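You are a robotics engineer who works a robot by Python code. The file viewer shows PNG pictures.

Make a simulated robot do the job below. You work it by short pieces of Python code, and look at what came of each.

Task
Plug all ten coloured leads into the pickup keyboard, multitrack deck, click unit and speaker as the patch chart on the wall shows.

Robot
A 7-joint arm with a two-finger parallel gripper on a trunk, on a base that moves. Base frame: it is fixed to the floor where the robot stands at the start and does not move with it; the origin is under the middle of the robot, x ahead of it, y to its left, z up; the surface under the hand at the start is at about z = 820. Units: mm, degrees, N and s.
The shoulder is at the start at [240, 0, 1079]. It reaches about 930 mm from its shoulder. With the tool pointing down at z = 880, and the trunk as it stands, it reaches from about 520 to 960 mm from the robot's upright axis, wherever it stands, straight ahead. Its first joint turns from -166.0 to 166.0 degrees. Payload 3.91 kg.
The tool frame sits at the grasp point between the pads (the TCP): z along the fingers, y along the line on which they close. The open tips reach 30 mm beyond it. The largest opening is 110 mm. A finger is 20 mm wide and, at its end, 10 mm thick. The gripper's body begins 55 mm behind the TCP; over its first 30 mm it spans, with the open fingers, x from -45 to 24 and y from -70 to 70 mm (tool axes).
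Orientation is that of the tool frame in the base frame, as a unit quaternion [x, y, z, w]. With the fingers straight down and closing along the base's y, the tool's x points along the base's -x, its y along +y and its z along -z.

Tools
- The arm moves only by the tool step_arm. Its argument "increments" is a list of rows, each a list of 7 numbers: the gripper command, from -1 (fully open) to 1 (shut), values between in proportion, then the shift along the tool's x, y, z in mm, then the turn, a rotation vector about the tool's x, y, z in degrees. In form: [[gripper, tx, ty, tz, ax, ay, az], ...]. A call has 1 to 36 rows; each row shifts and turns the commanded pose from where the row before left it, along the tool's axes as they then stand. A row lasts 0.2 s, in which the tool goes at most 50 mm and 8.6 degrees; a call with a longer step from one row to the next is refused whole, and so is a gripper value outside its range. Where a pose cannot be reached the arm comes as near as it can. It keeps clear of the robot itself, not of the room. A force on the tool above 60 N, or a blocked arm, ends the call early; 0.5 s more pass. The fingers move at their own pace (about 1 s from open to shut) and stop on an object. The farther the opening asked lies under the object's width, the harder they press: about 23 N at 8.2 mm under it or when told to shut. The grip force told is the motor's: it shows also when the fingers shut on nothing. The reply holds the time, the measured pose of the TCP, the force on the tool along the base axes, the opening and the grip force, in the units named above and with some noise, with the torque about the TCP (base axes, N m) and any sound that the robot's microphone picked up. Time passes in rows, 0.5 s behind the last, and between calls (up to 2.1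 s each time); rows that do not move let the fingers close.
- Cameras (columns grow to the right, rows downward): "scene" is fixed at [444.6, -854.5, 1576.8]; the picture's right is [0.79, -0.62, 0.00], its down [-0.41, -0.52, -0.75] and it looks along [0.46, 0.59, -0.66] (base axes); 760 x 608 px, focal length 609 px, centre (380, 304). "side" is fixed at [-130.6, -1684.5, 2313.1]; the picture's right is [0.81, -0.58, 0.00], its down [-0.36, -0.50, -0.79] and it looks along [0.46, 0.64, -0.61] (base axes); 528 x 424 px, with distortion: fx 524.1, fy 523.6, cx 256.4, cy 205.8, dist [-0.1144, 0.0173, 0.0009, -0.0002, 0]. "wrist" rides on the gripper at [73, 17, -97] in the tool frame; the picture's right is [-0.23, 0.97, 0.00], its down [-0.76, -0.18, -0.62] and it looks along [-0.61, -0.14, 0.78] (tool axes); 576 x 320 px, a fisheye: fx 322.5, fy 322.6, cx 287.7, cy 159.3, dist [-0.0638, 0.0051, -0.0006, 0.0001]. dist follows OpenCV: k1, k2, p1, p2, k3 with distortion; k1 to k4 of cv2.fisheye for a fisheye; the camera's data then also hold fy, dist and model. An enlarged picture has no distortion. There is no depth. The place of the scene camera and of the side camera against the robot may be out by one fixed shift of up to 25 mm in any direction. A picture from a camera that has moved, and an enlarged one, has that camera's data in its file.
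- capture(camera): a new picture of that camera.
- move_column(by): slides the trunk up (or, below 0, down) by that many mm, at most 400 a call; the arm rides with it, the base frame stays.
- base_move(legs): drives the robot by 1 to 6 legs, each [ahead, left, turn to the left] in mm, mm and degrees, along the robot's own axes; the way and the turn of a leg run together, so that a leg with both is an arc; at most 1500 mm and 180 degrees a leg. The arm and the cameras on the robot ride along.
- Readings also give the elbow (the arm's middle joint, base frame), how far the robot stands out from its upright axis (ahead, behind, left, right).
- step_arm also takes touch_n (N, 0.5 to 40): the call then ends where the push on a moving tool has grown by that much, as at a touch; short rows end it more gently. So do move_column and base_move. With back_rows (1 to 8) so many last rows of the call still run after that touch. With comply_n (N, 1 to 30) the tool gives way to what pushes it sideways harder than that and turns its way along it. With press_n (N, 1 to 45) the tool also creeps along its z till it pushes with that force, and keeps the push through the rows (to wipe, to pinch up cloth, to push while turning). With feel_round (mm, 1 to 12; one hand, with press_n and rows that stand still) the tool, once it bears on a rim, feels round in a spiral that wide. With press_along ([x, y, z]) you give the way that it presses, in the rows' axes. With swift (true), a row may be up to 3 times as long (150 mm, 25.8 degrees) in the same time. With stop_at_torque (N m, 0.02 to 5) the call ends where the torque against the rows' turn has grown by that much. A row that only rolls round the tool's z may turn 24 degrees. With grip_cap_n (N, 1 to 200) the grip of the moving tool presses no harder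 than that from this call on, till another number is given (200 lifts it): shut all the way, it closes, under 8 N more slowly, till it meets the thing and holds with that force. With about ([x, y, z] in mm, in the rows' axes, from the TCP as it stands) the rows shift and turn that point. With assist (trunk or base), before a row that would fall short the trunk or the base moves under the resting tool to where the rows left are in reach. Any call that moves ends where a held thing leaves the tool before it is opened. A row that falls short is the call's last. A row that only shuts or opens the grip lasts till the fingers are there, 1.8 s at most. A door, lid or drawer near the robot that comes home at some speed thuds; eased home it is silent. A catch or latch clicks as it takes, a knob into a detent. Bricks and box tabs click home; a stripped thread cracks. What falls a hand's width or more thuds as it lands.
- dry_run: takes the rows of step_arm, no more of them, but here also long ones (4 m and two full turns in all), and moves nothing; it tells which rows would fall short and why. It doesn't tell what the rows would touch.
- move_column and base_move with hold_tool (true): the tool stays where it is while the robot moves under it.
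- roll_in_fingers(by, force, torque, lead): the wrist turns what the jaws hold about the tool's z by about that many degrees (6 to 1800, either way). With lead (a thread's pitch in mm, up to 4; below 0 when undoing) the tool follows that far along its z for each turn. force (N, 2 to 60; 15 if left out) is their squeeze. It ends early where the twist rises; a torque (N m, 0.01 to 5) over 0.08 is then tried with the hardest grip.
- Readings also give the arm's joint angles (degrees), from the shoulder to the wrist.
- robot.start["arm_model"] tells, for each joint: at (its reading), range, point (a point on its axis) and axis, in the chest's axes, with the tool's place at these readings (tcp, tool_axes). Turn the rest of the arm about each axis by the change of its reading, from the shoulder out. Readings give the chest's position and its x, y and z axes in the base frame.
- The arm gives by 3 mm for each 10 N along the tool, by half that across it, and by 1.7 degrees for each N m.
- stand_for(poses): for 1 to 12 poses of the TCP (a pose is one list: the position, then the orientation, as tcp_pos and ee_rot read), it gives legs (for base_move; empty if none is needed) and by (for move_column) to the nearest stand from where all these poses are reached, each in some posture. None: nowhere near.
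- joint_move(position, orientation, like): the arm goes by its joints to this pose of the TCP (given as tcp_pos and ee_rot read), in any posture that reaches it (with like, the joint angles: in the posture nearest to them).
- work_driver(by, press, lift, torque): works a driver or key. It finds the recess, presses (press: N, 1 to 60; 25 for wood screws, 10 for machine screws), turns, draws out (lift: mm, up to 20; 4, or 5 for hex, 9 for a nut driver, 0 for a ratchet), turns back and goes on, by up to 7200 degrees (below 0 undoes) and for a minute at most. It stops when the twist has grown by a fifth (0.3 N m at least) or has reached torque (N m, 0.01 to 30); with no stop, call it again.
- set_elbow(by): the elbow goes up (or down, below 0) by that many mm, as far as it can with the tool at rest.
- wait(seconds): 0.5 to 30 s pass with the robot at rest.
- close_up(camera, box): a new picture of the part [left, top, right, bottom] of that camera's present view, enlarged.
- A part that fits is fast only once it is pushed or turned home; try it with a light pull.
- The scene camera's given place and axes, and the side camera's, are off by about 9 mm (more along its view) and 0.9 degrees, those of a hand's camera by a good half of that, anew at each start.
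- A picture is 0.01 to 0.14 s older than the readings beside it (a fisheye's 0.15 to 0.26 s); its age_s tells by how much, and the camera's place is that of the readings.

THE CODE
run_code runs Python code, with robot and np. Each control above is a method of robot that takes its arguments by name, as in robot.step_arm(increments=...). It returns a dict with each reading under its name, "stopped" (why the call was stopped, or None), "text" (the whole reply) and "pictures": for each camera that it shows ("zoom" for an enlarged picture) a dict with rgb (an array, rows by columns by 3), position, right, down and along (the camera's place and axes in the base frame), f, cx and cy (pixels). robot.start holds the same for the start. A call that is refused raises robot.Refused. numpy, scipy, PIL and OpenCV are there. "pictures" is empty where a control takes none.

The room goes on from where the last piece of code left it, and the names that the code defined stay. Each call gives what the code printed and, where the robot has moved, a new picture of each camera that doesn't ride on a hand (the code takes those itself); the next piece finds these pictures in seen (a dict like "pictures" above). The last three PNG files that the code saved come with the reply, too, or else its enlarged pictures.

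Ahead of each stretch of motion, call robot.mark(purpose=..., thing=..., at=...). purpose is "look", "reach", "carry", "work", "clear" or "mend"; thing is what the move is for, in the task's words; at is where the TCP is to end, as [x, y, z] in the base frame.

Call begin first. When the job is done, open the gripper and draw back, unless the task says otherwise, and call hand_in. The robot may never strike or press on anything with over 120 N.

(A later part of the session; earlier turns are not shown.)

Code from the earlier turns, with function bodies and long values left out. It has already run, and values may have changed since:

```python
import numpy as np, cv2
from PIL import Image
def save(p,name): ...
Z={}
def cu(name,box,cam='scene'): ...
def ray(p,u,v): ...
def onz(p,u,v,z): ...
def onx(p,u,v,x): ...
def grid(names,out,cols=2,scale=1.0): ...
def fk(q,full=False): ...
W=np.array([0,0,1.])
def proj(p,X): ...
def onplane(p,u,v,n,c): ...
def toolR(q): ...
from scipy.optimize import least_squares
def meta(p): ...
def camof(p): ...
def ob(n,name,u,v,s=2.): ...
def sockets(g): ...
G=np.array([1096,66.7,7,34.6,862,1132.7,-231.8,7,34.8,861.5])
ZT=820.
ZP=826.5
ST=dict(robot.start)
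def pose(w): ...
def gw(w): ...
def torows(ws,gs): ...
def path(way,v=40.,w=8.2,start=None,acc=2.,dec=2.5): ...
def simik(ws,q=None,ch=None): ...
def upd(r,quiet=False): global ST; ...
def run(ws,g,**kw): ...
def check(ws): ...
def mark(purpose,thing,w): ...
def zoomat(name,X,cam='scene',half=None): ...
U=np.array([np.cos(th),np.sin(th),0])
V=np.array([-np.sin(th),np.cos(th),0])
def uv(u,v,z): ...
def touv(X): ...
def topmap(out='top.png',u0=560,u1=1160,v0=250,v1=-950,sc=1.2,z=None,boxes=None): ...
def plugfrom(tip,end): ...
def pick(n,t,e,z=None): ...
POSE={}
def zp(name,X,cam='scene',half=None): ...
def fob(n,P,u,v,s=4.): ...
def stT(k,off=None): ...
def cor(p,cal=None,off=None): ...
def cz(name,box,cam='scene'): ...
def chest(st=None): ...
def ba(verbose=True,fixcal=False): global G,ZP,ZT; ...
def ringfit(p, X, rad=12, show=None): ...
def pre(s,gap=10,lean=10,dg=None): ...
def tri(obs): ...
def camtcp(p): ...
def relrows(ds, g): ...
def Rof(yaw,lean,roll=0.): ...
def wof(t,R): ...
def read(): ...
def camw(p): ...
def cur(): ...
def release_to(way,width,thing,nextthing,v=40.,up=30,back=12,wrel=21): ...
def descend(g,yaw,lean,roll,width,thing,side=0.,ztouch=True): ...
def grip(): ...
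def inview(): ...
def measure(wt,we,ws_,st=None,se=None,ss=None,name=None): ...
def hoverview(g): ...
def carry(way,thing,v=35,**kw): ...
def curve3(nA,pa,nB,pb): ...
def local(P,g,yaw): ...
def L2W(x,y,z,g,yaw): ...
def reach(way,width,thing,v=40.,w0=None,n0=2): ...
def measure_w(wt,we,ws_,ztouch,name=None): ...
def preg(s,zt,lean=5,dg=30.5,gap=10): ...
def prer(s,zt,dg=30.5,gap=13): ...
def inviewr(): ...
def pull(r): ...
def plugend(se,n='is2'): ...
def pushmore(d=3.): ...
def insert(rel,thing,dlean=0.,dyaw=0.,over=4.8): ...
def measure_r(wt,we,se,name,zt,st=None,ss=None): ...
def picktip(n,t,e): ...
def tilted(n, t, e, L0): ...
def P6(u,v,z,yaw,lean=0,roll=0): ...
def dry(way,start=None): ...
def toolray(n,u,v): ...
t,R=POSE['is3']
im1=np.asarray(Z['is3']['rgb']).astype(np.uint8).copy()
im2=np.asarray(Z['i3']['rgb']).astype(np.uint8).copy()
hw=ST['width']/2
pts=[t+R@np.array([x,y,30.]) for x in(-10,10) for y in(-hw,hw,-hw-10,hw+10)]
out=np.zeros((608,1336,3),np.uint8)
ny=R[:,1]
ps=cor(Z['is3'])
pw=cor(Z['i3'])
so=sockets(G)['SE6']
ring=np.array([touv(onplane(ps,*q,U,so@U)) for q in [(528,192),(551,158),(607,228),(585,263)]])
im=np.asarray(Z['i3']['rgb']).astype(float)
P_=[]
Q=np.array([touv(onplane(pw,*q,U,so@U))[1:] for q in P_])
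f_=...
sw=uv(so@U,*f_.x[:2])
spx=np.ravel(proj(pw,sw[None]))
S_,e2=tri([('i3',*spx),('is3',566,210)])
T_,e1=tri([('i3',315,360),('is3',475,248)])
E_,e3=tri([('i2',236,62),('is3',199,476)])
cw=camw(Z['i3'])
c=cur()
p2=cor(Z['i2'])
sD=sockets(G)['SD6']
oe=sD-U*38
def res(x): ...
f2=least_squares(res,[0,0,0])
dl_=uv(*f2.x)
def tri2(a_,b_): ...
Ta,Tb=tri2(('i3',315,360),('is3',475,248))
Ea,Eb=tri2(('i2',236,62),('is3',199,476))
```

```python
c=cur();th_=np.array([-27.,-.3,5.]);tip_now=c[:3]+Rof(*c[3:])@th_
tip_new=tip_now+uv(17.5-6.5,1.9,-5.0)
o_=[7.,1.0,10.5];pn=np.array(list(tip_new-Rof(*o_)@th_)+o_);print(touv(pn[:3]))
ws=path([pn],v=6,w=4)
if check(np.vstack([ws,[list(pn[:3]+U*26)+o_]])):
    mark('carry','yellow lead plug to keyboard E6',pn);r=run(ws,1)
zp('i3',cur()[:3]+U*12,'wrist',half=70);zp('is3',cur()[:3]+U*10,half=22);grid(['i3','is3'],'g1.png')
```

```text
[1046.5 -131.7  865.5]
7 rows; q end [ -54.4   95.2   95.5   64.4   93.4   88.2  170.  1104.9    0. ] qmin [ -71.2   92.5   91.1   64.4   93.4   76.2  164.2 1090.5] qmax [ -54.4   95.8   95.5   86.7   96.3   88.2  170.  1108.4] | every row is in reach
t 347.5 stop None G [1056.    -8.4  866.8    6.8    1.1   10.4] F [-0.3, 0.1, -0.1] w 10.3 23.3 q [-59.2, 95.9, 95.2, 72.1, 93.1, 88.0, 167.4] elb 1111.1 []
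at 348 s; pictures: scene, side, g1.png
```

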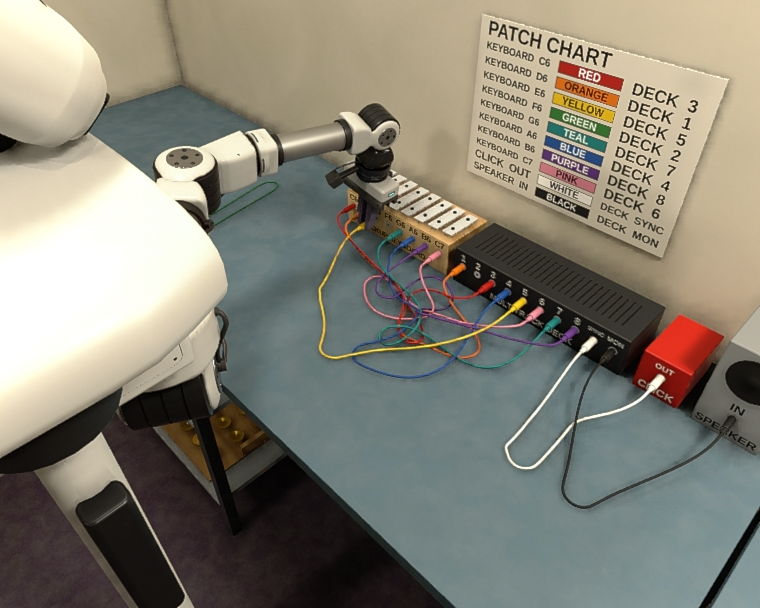

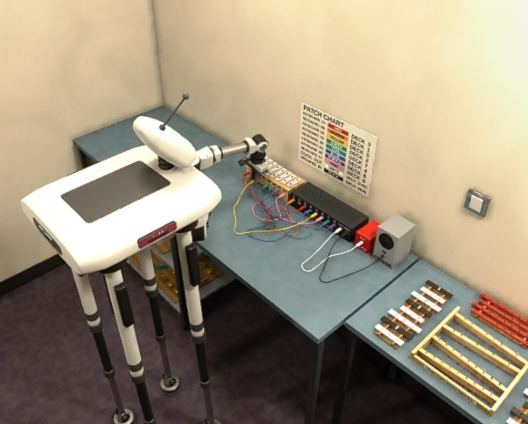

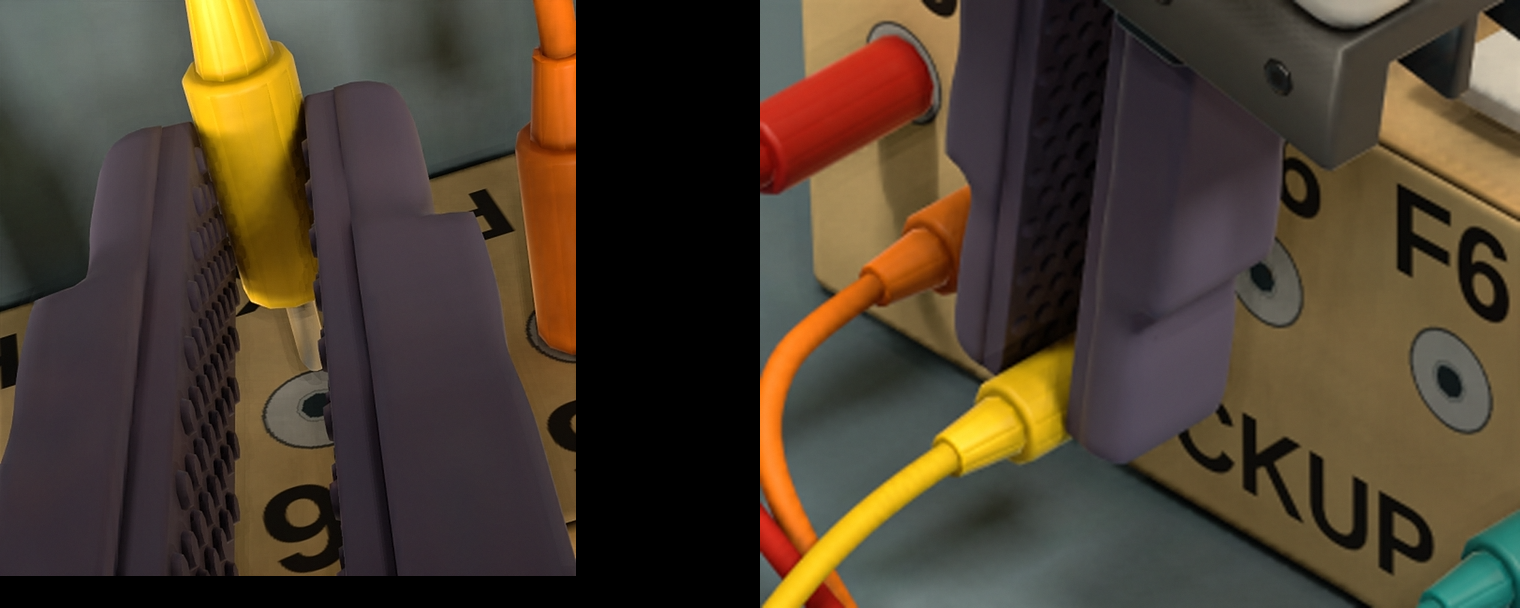

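```python
zp('i2',cur()[:3]+U*4,'wrist',half=90);grid(['i2'],'g1.png',cols=1)
pw=cor(Z['i3']);ps=cor(Z['is3'])
o,d=ray(pw,316,403);dl_=so-(o+d*((so-o)@d));print('wrist shift',touv(dl_))
q3=dict(pw);q3['position']=pw['position']+dl_
for z in (861.4,862.4,863.4,864.4,865.4):
    Tz=onz(q3,314,372,z);Ez=onz(ps,188,454,z);print(z,'tip',touv(Tz),'end by scene',touv(Ez))
print('end pred',np.round(proj(ps,(so-U*57.5)[None])),touv(onplane(ps,501,277,U,so@U)))
```

```text
wrist shift [-0.2 -1.1 -0.3]
861.4 tip [1075.6 -130.5  861.4] end by scene [1023.  -130.5  861.4]
862.4 tip [1074.7 -130.6  862.4] end by scene [1022.  -131.6  862.4]
863.4 tip [1073.9 -130.6  863.4] end by scene [1021.  -132.7  863.4]
864.4 tip [1073.1 -130.7  864.4] end by scene [1020.  -133.7  864.4]
865.4 tip [1072.3 -130.8  865.4] end by scene [1019.1 -134.8  865.4]
end pred [[183. 449.]] [1078.8 -131.2  862.9]
at 348 s; pictures: g1.png
```

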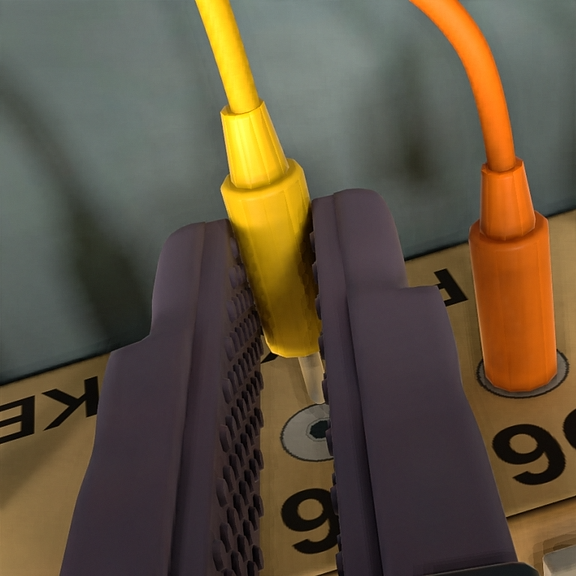

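```python
ok=insert(uv(4.3,-0.8,1.0),'yellow lead plug into keyboard E6',over=4.2);print(ok)
inview()
```

```text
t 350.1 stop None G [1073.9   -7.7  868.4    6.7    0.5   10.4] F [-10.0, -4.5, 4.4] w 10.3 22.6 q [-55.2, 95.7, 95.5, 65.9, 92.9, 88.7, 169.7] elb 1107.2 ['mean force: [-10.11, -4.87, 3.5]', 'heard: snap']
went [17.8 -1.4  1.6] needed 18.8
t 351.0 stop None G [1073.5   -7.7  867.9    6.7    1.3   10.5] F [1.7, 0.4, 3.1] w 10.3 23.1 q [-55.9, 95.7, 95.4, 67.2, 93.2, 88.0, 169.0] elb 1108.4 ['mean force: [0.83, -0.42, 2.38]']
after pull [17.4 -1.3  1.2]
True
at 351 s; pictures: scene, side, g1.png
```

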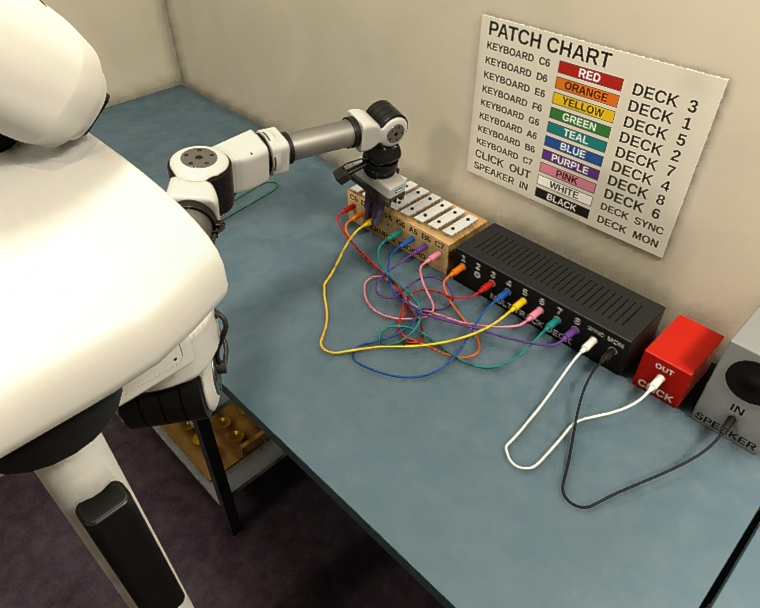

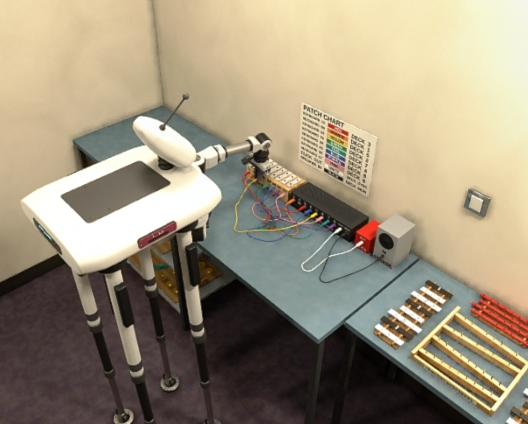

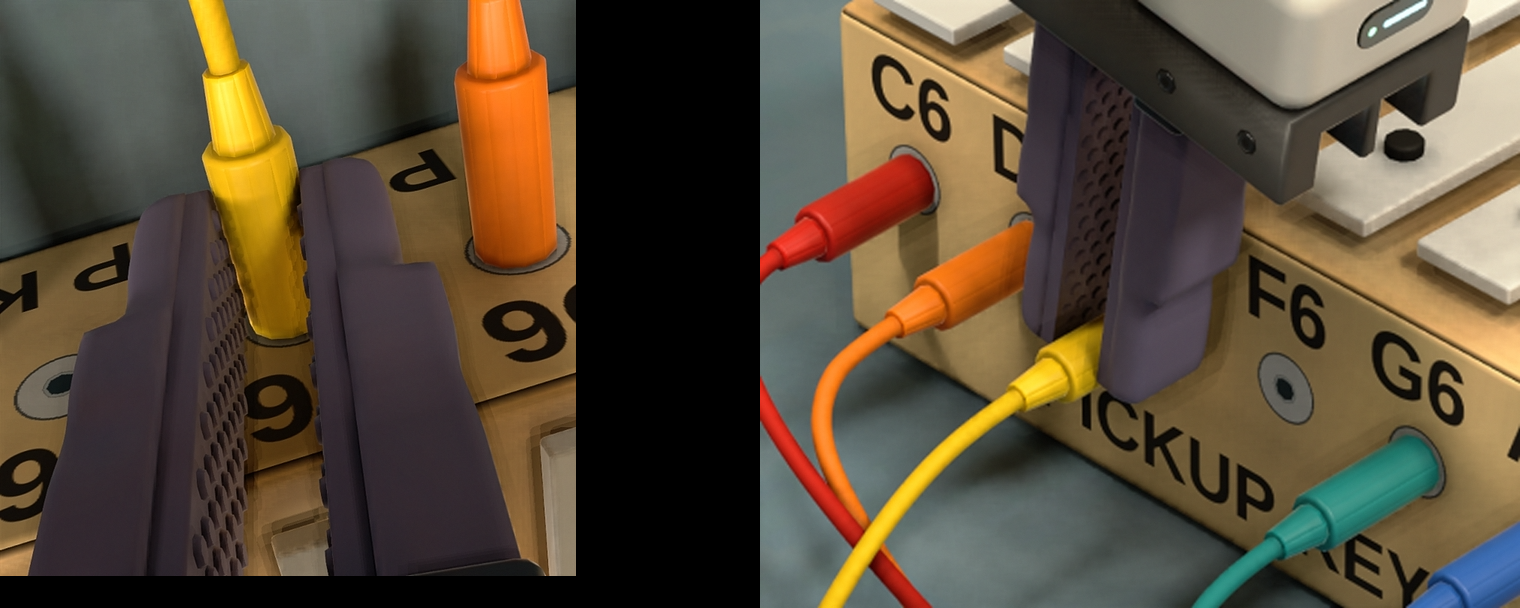

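```python
gG,yG,_,_=plugfrom(np.array([663.2,196.7,ZP]),np.array([714,211,ZP]));yG%=360;print(touv(gG),yG)
way=[P6(955,-70,918,48,3,4),P6(805,70,900,135,4),list(gG+[0,0,36])+[yG,4,0]]
r=release_to(way,23,'yellow lead plug in keyboard E6','green lead plug for keyboard F6',up=36,back=14,wrel=20)
zp('h',gG,'wrist',half=100);zp('hs',uv(1055,-135,860),half=35);grid(['h','hs'],'g1.png')
Image.fromarray(np.asarray(robot.capture(camera='wrist')['pictures']['wrist']['rgb']).astype(np.uint8)).save('g2.png')
```

```text
[711.  123.3 825.1] 195.72170190665815
27 rows; q end [-103.4   97.2   96.4   78.1   82.8   89.1   17.2 1115.9    0. ] qmin [-103.4   95.7   89.8   67.1   82.8   88.    17.2 1107.4] qmax [ -55.8   99.4   96.4   84.    93.2   92.5  169.  1133.4] | every row is in reach
t 357.5 stop None G [690.8 204.7 861.1 195.9   4.2   0.4] F [-0.2, -0.4, -0.1] w 22.3 0.0 q [-103.6, 95.2, 94.8, 77.8, 84.8, 90.5, 17.2] elb 1107.2 []
at 358 s; pictures: scene, side, g1.png, g2.png
```

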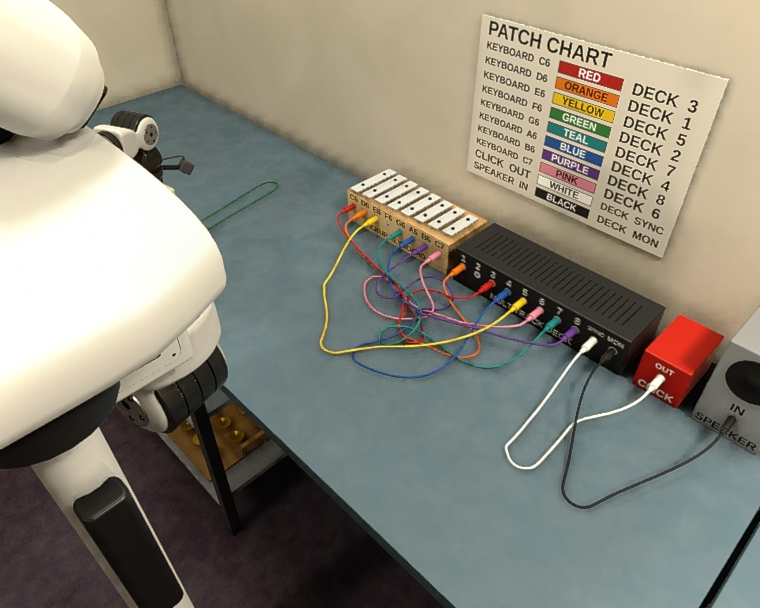

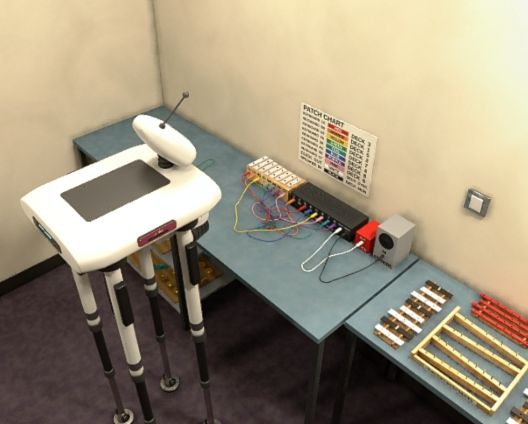

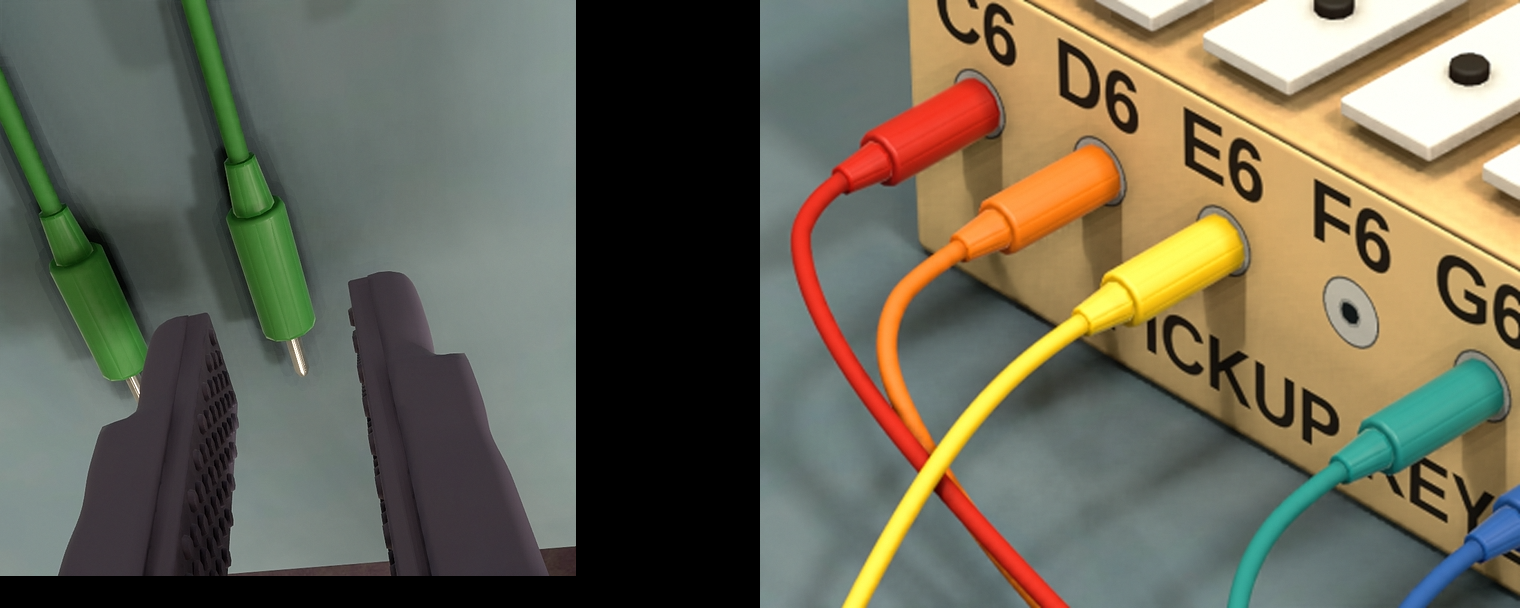

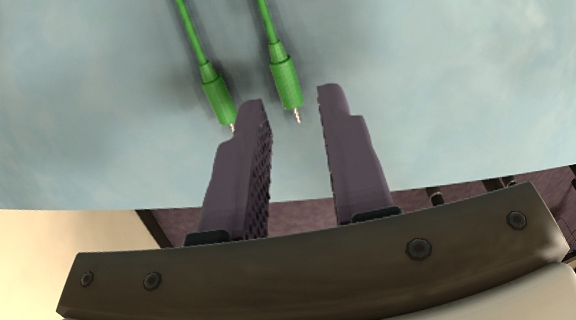

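```python
g,yw,_,ln=pick('h',(303,373),(239,162));yw%=360
gL,yL,_,_=pick('h',(142,404),(54,212));yL%=360
r=descend(g,yw,4,0,23,'green lead plug for keyboard F6');zt=cur()[2]
if grip():
    zp('h',g,'wrist',half=85)
    pp=preg('F6',zt,lean=4,gap=10);pp[5]=6
    c=cur()
    way=[list(c[:3]+W*30-V*8)+[yw-8,4,0],P6(745,15,885,145,4),P6(835,-110,905,85,4,2),P6(950,-160,912,28,4,5),P6(1022,-166,892,8,4,6),pp]
    ws=path(way,v=35)
    if check(np.vstack([ws,[list(pp[:3]+U*30)+list(pp[3:])]])):
        r=carry(way,'green lead plug to keyboard F6')
    inview();grid(['h'],'g2.png',cols=1)
```

```text
h (array([689.4, 208.1, 825.1]), np.float64(-162.40182275490892), np.float64(0.0), np.float64(50.10052222526292)) uv [708.9 126.9 825.1]
h (array([679.1, 244.4, 825.1]), np.float64(-163.58877812203625), np.float64(0.0), np.float64(48.63755161968874)) uv [702.8 164.1 825.1]
t 360.0 stop stopped in row 10: the force on the tool changed by as much as was asked; the commanded pose now lies on the row's line, as far along as the tool got G [688.6 207.8 824.5 197.3   4.1  -0.4] F [-0.7, 0.9, 0.7] w 22.3 0.0 q [-103.5, 92.7, 97.2, 77.7, 87.3, 87.4, 15.7] elb 1092.2 []
t 360.8 stop None G [688.7 207.7 824.4 197.3   4.1  -0.4] F [0.7, 0.3, -0.5] w 10.7 23.0 q [-103.5, 92.7, 97.2, 77.8, 87.3, 87.4, 15.7] elb 1092.2 ['mean force: [0.14, -0.3, 0.03]']
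28 rows; q end [ -57.3   93.1   92.4   71.8   93.1   86.2  165.8 1098.6    0. ] qmin [-106.9   92.7   87.6   71.8   85.    86.2   15.8 1092.9] qmax [ -57.3   98.5   97.2  109.9   93.2   91.9  165.8 1135.1] | every row is in reach
27 rows; q end [ -62.5   93.4   92.3   80.1   93.2   86.3  162.7 1100.6    0. ] qmin [-106.9   92.7   87.6   77.5   85.    86.3   15.8 1092.9] qmax [ -62.5   98.5   97.2  109.9   93.2   91.9  162.7 1135.1] | every row is in reach
t 366.5 stop None G [1052.5  -44.1  864.2    7.2    4.2    6. ] F [0.0, -0.1, 0.4] w 10.7 23.2 q [-62.2, 94.2, 93.1, 79.6, 92.4, 85.5, 162.4] elb 1104.5 []
at 367 s; pictures: scene, side, g1.png, g2.png
```

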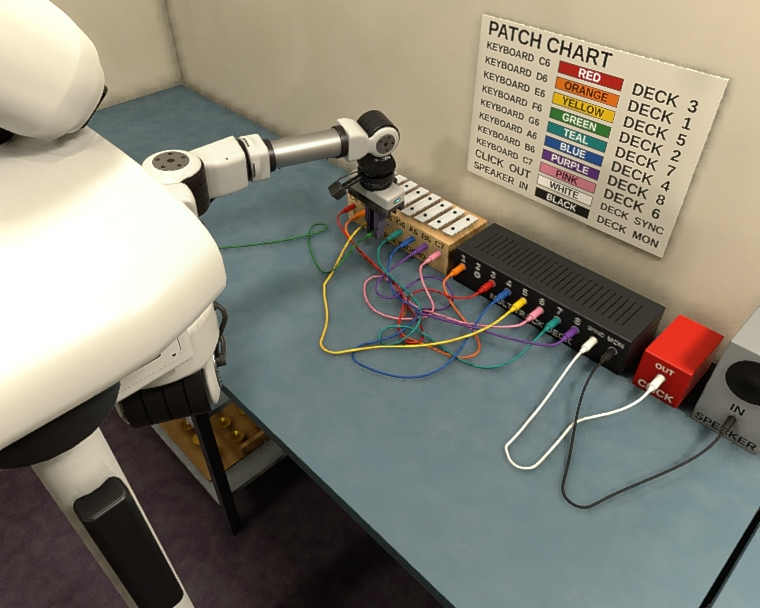

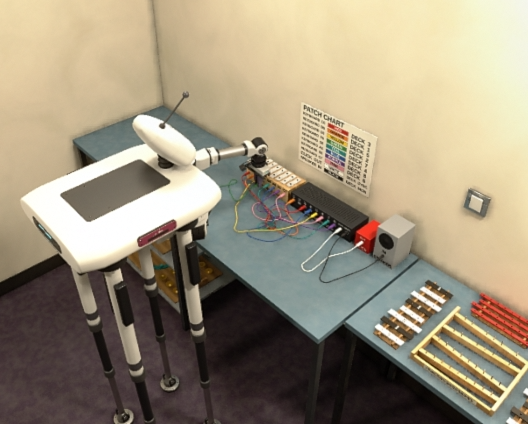

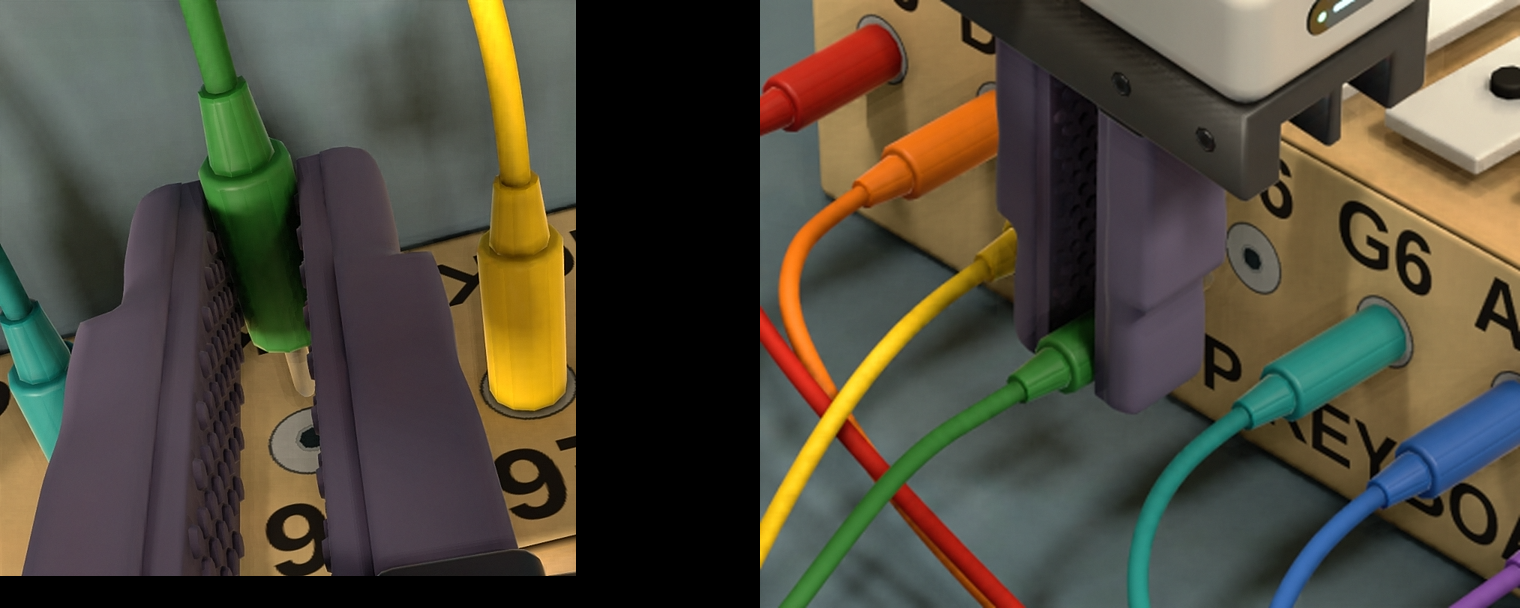

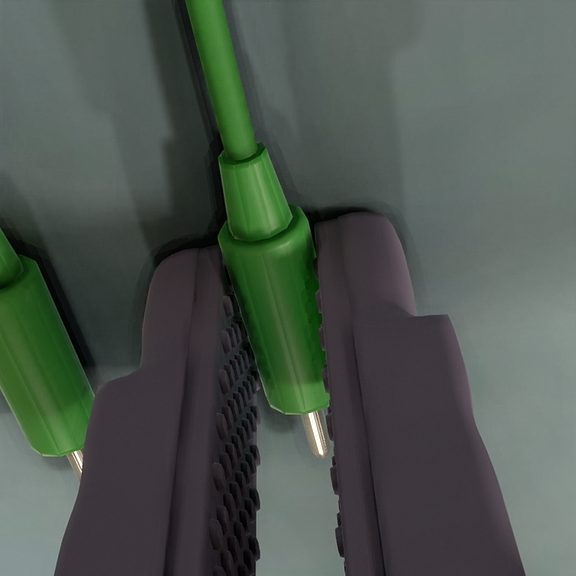

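```python
def relmeas(wt,we,wsock,se,name):
    so=sockets(G)['S'+name];pw=cor(Z['i2']);ps=cor(Z['is2'])
    o,d=ray(pw,*wsock);dl_=so-(o+d*((so-o)@d));q=dict(pw);q['position']=pw['position']+dl_
    o1,d1=ray(q,*we);o2,d2=ray(ps,*se);s_=np.linalg.lstsq(np.stack([d1,-d2],1),o2-o1,rcond=None)[0];Ea,Eb=o1+d1*s_[0],o2+d2*s_[1]
    E=(Ea+Eb)/2;print('shift',touv(dl_),'end',touv(Ea),touv(Eb),'so',touv(so))
    for dz in(-1,0,1): T=onz(q,*wt,E[2]+dz);print(dz,'rel',touv(so-T),'len',round(np.linalg.norm(T-E),1))
relmeas((305,395),(223,89),(310,440),(1019-760,386),'F6')
rel=measure_w((305,395),(223,89),(310,440),zt)
print(touv(onplane(cor(Z['is2']),1253-760,258,U,1078.8)))
```

```text
shift [0.9 0.8 0.9] end [1017.2 -165.5  863.4] [1017.6 -165.7  863.6] so [1078.8 -166.3  863.4]
-1 rel [ 9.  -1.   0.9] len 52.4
0 rel [ 9.9 -1.  -0.1] len 51.5
1 rel [10.8 -1.1 -1.1] len 50.6
tip [1069.  -166.1  861.6] end [1016.3 -166.3  862.6] sock [1077.9 -167.1  862.5] len 52.7 yaw 6.9 rel [ 8.9 -1.  -0.4] tip-G [29.3 -0.1 -1.5]
[1078.8 -166.5  863.4]
at 367 s; pictures: none, as the robot has not moved
```

```python
ok=insert(uv(9.3,-1.0,0.5),'green lead plug into keyboard F6',dyaw=-.4);print(ok)
inview()
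topmap('top.png',u0=600,u1=1120,v0=260,v1=-540,sc=1.7)
```

```text
t 369.8 stop None G [1076.9  -41.8  863.7    6.7    3.7    6. ] F [-9.1, -1.2, -1.1] w 10.7 23.6 q [-57.5, 93.9, 93.4, 72.2, 91.9, 86.0, 165.6] elb 1104.1 ['mean force: [-7.91, -1.73, -1.42]', 'heard: snap']
went [24.5 -0.6 -0.4] needed 23.8
t 370.7 stop None G [1076.7  -41.9  863.3    6.8    4.5    6. ] F [3.7, 0.6, -0.4] w 10.7 23.2 q [-58.2, 93.9, 93.3, 73.4, 92.3, 85.2, 165.0] elb 1103.0 ['mean force: [3.73, 1.07, -0.64]']
after pull [24.3 -0.7 -0.8]
True
at 371 s; pictures: scene, side, g1.png, top.png
```

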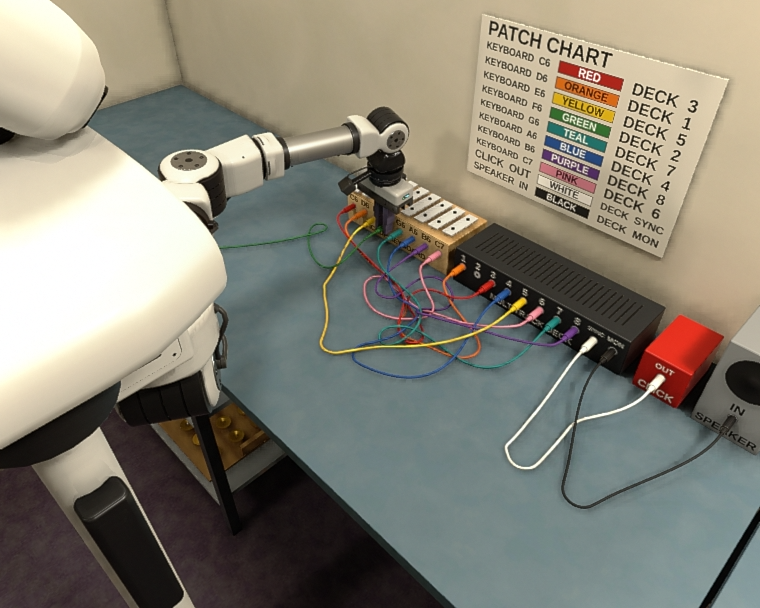

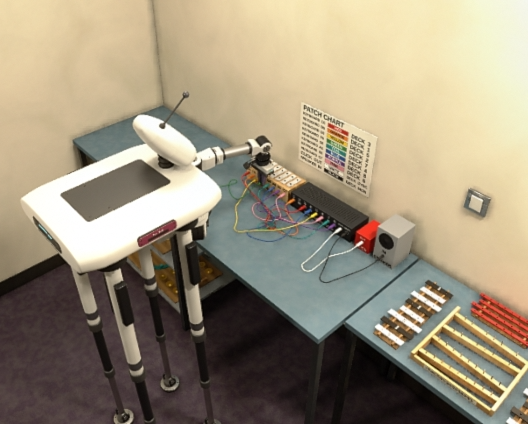

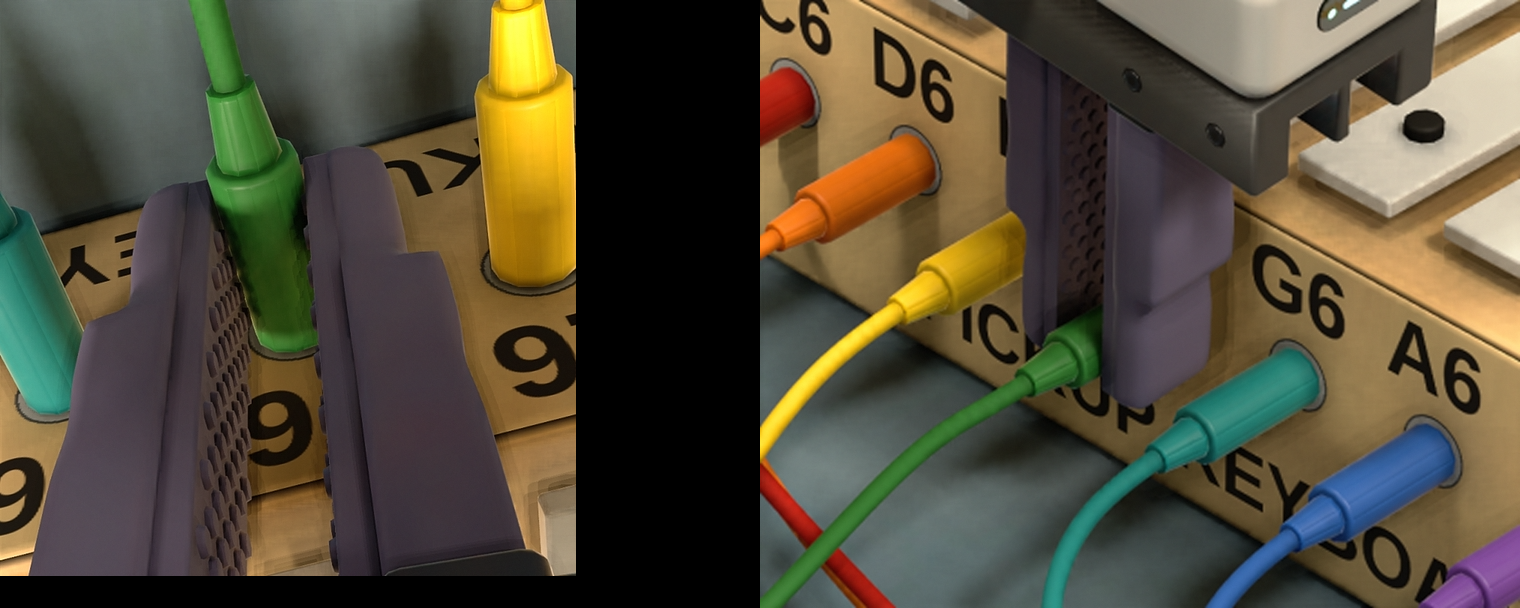

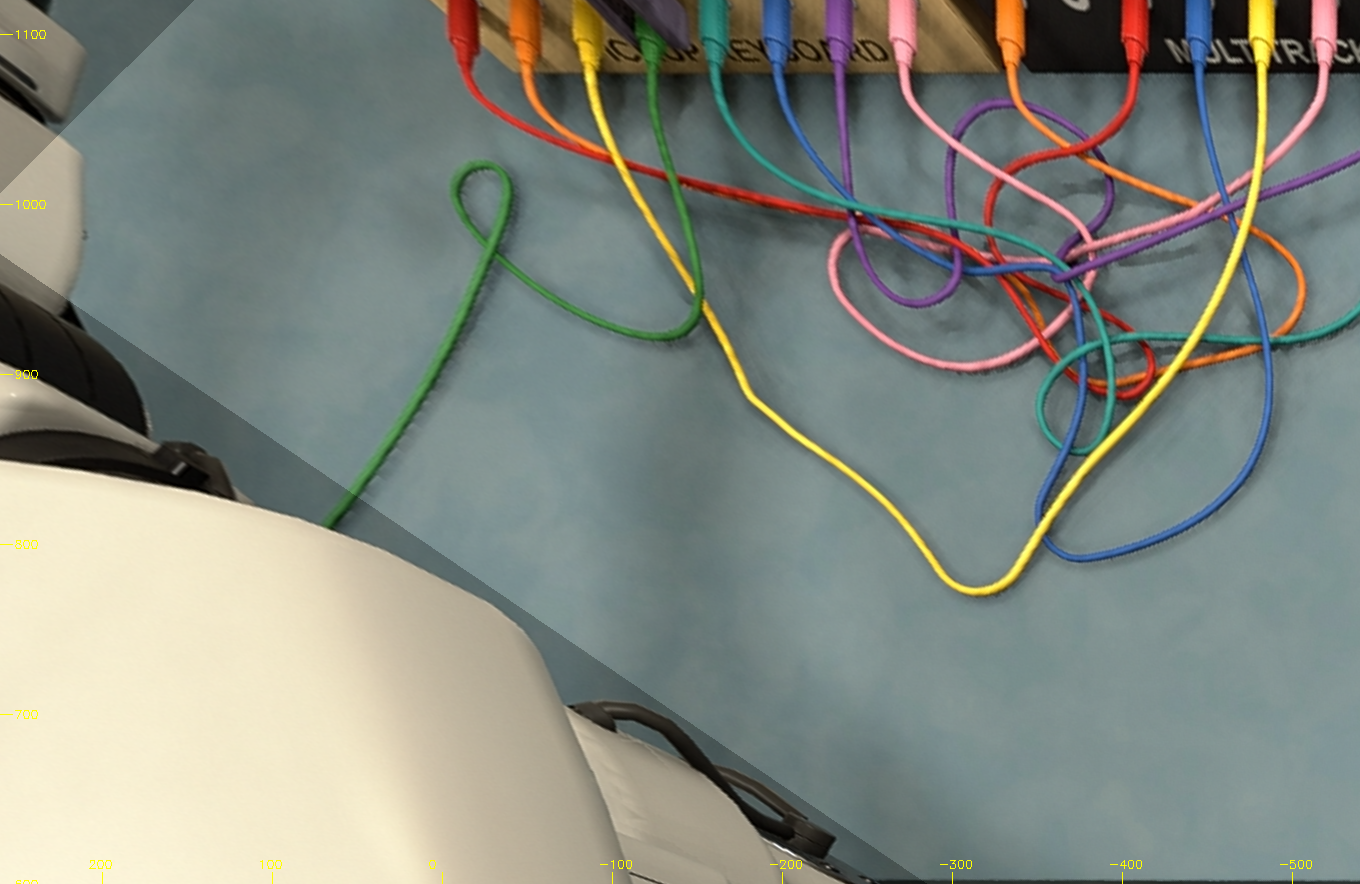

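```python
way=[P6(960,-90,918,45,4,3),P6(815,85,905,125,4),list(gL+uv(8,-8,50))+[172,4,0]]
r=release_to(way,24,'green lead plug in keyboard F6','green lead plug for Deck 2',up=36,back=14,wrel=20)
zp('h',gL,'wrist',half=110);zp('hs',uv(1055,-165,860),half=35);grid(['h','hs'],'g1.png')
```

```text
24 rows; q end [-101.1   96.3   95.    70.8   85.2   90.2   45.6 1117.3    0. ] qmin [-101.1   93.9   89.4   70.8   85.2   85.1   45.6 1102.7] qmax [ -58.3   98.6   95.    85.7   92.4   91.   165.  1134.9] | every row is in reach
t 377.0 stop None G [687.6 239.5 877.3 171.8   4.3   0.4] F [-0.5, 0.6, 0.1] w 23.7 0.0 q [-100.6, 97.0, 95.4, 69.7, 84.4, 90.6, 46.5] elb 1118.4 []
at 377 s; pictures: scene, side, g1.png
```

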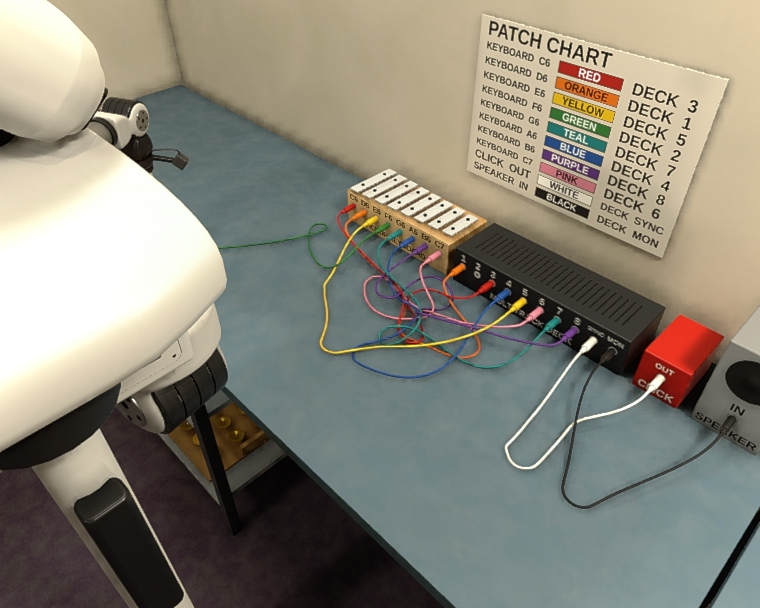

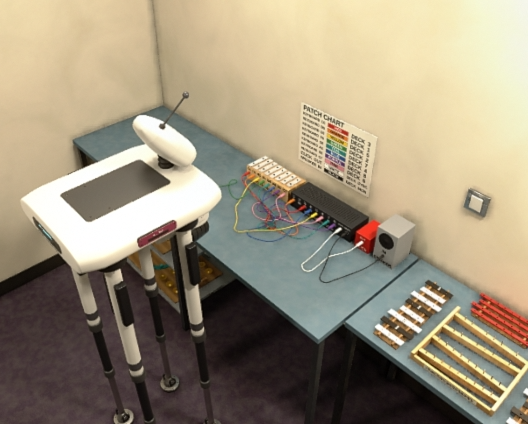

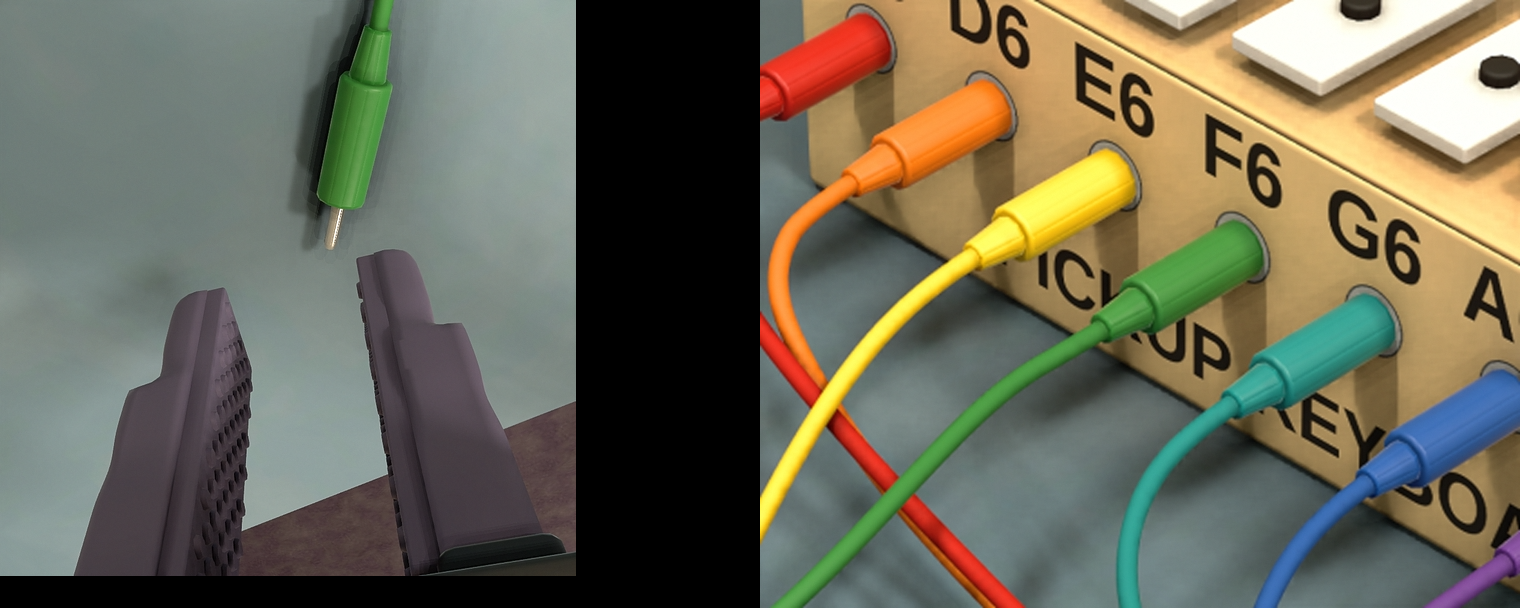

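```python
g,yw,_,ln=pick('h',(331,246),(378,32));yw%=360
g=g+np.array([np.cos(np.radians(yw)),np.sin(np.radians(yw)),0])*-.8
r=descend(g,yw,4,0,24,'green lead plug for Deck 2');zt=cur()[2]
if grip():
    zp('h',g,'wrist',half=85)
    print([k for k in sockets(G)])
    nm=[k for k in sockets(G) if abs(touv(sockets(G)[k])[1]+401)<8][0][1:]
    pp=preg(nm,zt,lean=4,gap=10)
    c=cur()
    way=[list(c[:3]+W*32-V*10)+[yw-8,4,0],P6(775,-20,895,112,4),P6(830,-220,920,70,4),P6(930,-370,925,28,4),P6(1020,-401,900,8,4),pp]
    r=carry(way,'green lead plug to Deck 2')
    inview();grid(['h'],'g2.png',cols=1)
```

```text
h (array([698.3, 220.4, 825.1]), np.float64(149.36699838794098), np.float64(0.0), np.float64(49.14457870684152)) uv [719.2 138.  825.1]
t 380.7 stop stopped in row 15: the force on the tool changed by as much as was asked; the commanded pose now lies on the row's line, as far along as the tool got G [700.  219.8 825.  149.4   4.2  -0.2] F [0.0, -0.6, -0.3] w 23.8 0.1 q [-102.3, 93.4, 97.9, 77.0, 88.7, 84.8, 63.0] elb 1095.0 []
t 381.4 stop None G [699.8 219.8 824.9 149.4   4.2  -0.2] F [0.0, -0.3, 0.9] w 10.7 23.3 q [-102.4, 93.4, 97.9, 77.1, 88.7, 84.8, 63.0] elb 1095.0 ['mean force: [-0.04, -0.03, 0.06]']
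['SC6', 'SD6', 'SE6', 'SF6', 'SG6', 'SA6', 'SB6', 'SC7', 'S1', 'S2', 'S3', 'S4', 'S5', 'S6', 'S7', 'S8', 'SSYNC', 'SMON']
24 rows; q end [ -48.    94.5   92.1   92.5   88.4   84.9  135.9 1105.6    0. ] qmin [-105.6   93.4   84.1   77.    81.    84.8   63.1 1095.5] qmax [ -48.   101.7   97.9  123.8   88.7   88.6  135.9 1155.5] | every row is in reach
t 386.6 stop None G [1074.4 -279.4  863.2    6.6    4.1   -0.4] F [0.5, -0.2, 0.1] w 10.7 23.4 q [-48.3, 94.5, 92.3, 93.0, 88.2, 84.4, 135.6] elb 1107.5 []
at 387 s; pictures: scene, side, g1.png, g2.png
```

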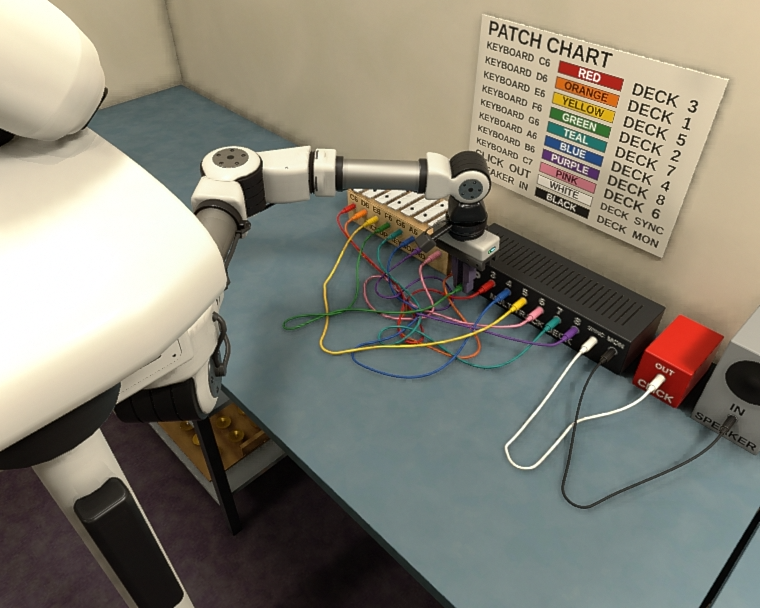

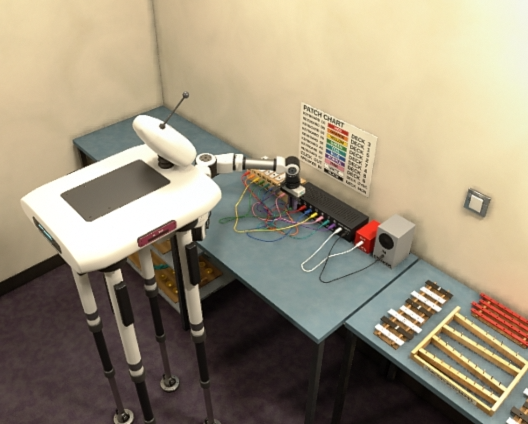

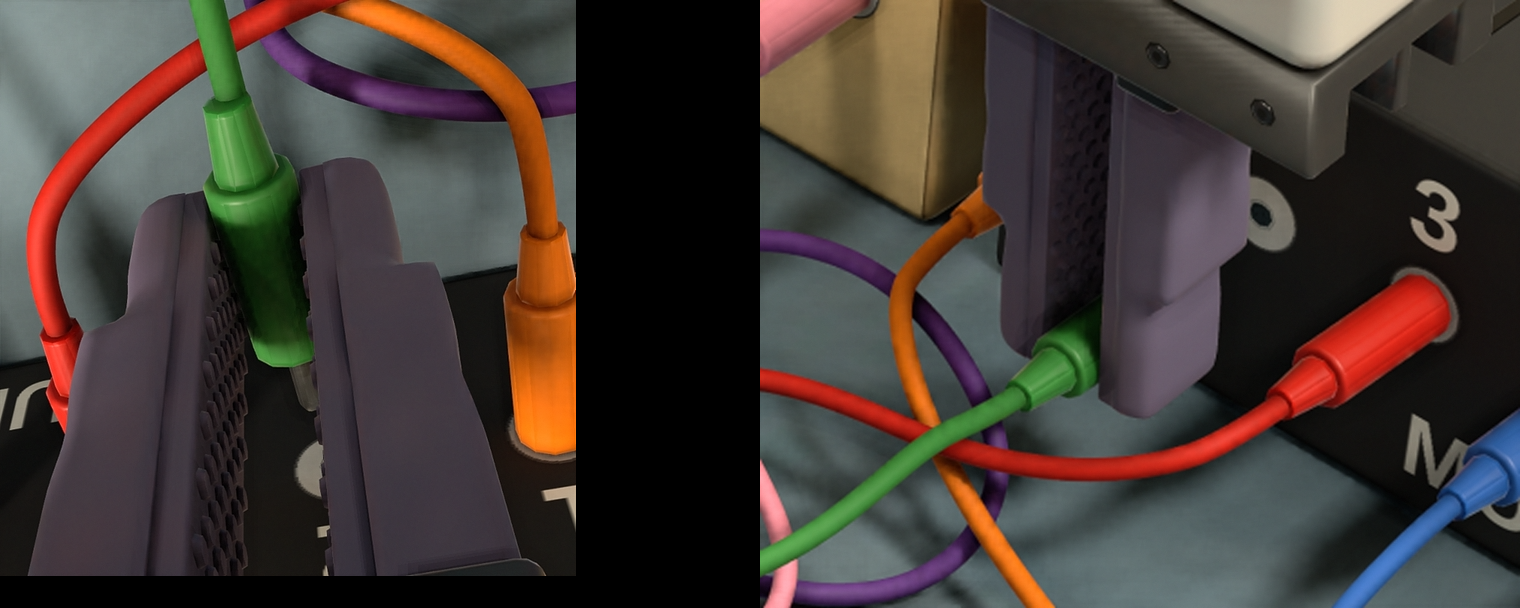

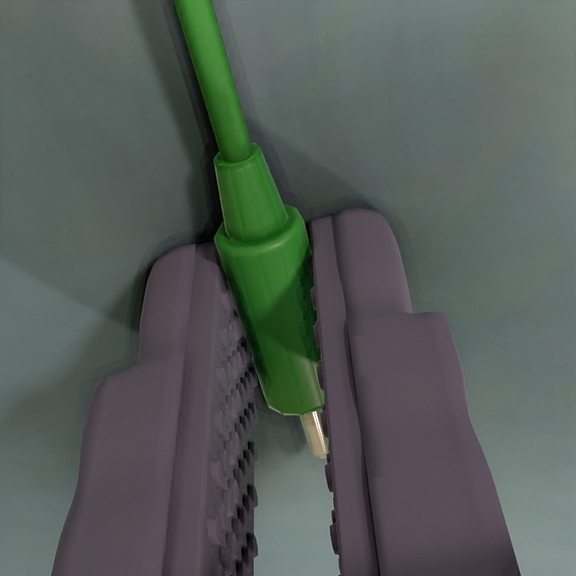

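```python
relmeas((310,409),(227,102),(331,467),(1021-760,389),'2')
rel=measure_w((310,409),(227,102),(331,467),zt)
print(touv(onplane(cor(Z['is2']),1261-760,214,U,sockets(G)['S2']@U)))
```

```text
shift [0.6 0.5 0.6] end [1013.  -402.   863.1] [1013.3 -402.1  863.3] so [1078.  -401.2  864.2]
-1 rel [11.6  1.1  2. ] len 53.2
0 rel [12.6  0.9  1. ] len 52.2
1 rel [13.5  0.8  0. ] len 51.3
tip [1065.4 -402.7  861.9] end [1012.2 -402.4  862.9] sock [1077.1 -401.6  863.8] len 53.2 yaw 6.3 rel [11.7  1.   1.1] tip-G [30.1 -0.5 -1.5]
[1078.  -401.5  863.9]
at 387 s; pictures: none, as the robot has not moved
```

```python
ok=insert(uv(12.2,1.0,1.4),'green lead plug into Deck 2');print(ok)
inview()
```

```text
t 389.2 stop None G [1103.3 -275.7  863.5    6.4    3.5   -0.2] F [-7.9, -3.5, -2.0] w 10.7 23.0 q [-44.2, 94.3, 92.6, 85.0, 87.6, 85.1, 139.8] elb 1104.7 ['mean force: [-8.68, -3.98, -1.78]', 'heard: snap']
went [29.1  0.4  0.3] needed 26.7
t 390.1 stop None G [1103.2 -275.6  863.3    6.5    4.4   -0.2] F [5.1, -1.3, -2.5] w 10.7 23.1 q [-44.9, 94.4, 92.5, 86.2, 88.3, 84.3, 139.1] elb 1103.3 ['mean force: [4.92, -1.48, -3.08]']
after pull [29.   0.4  0.1]
True
at 390 s; pictures: scene, side, g1.png
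```

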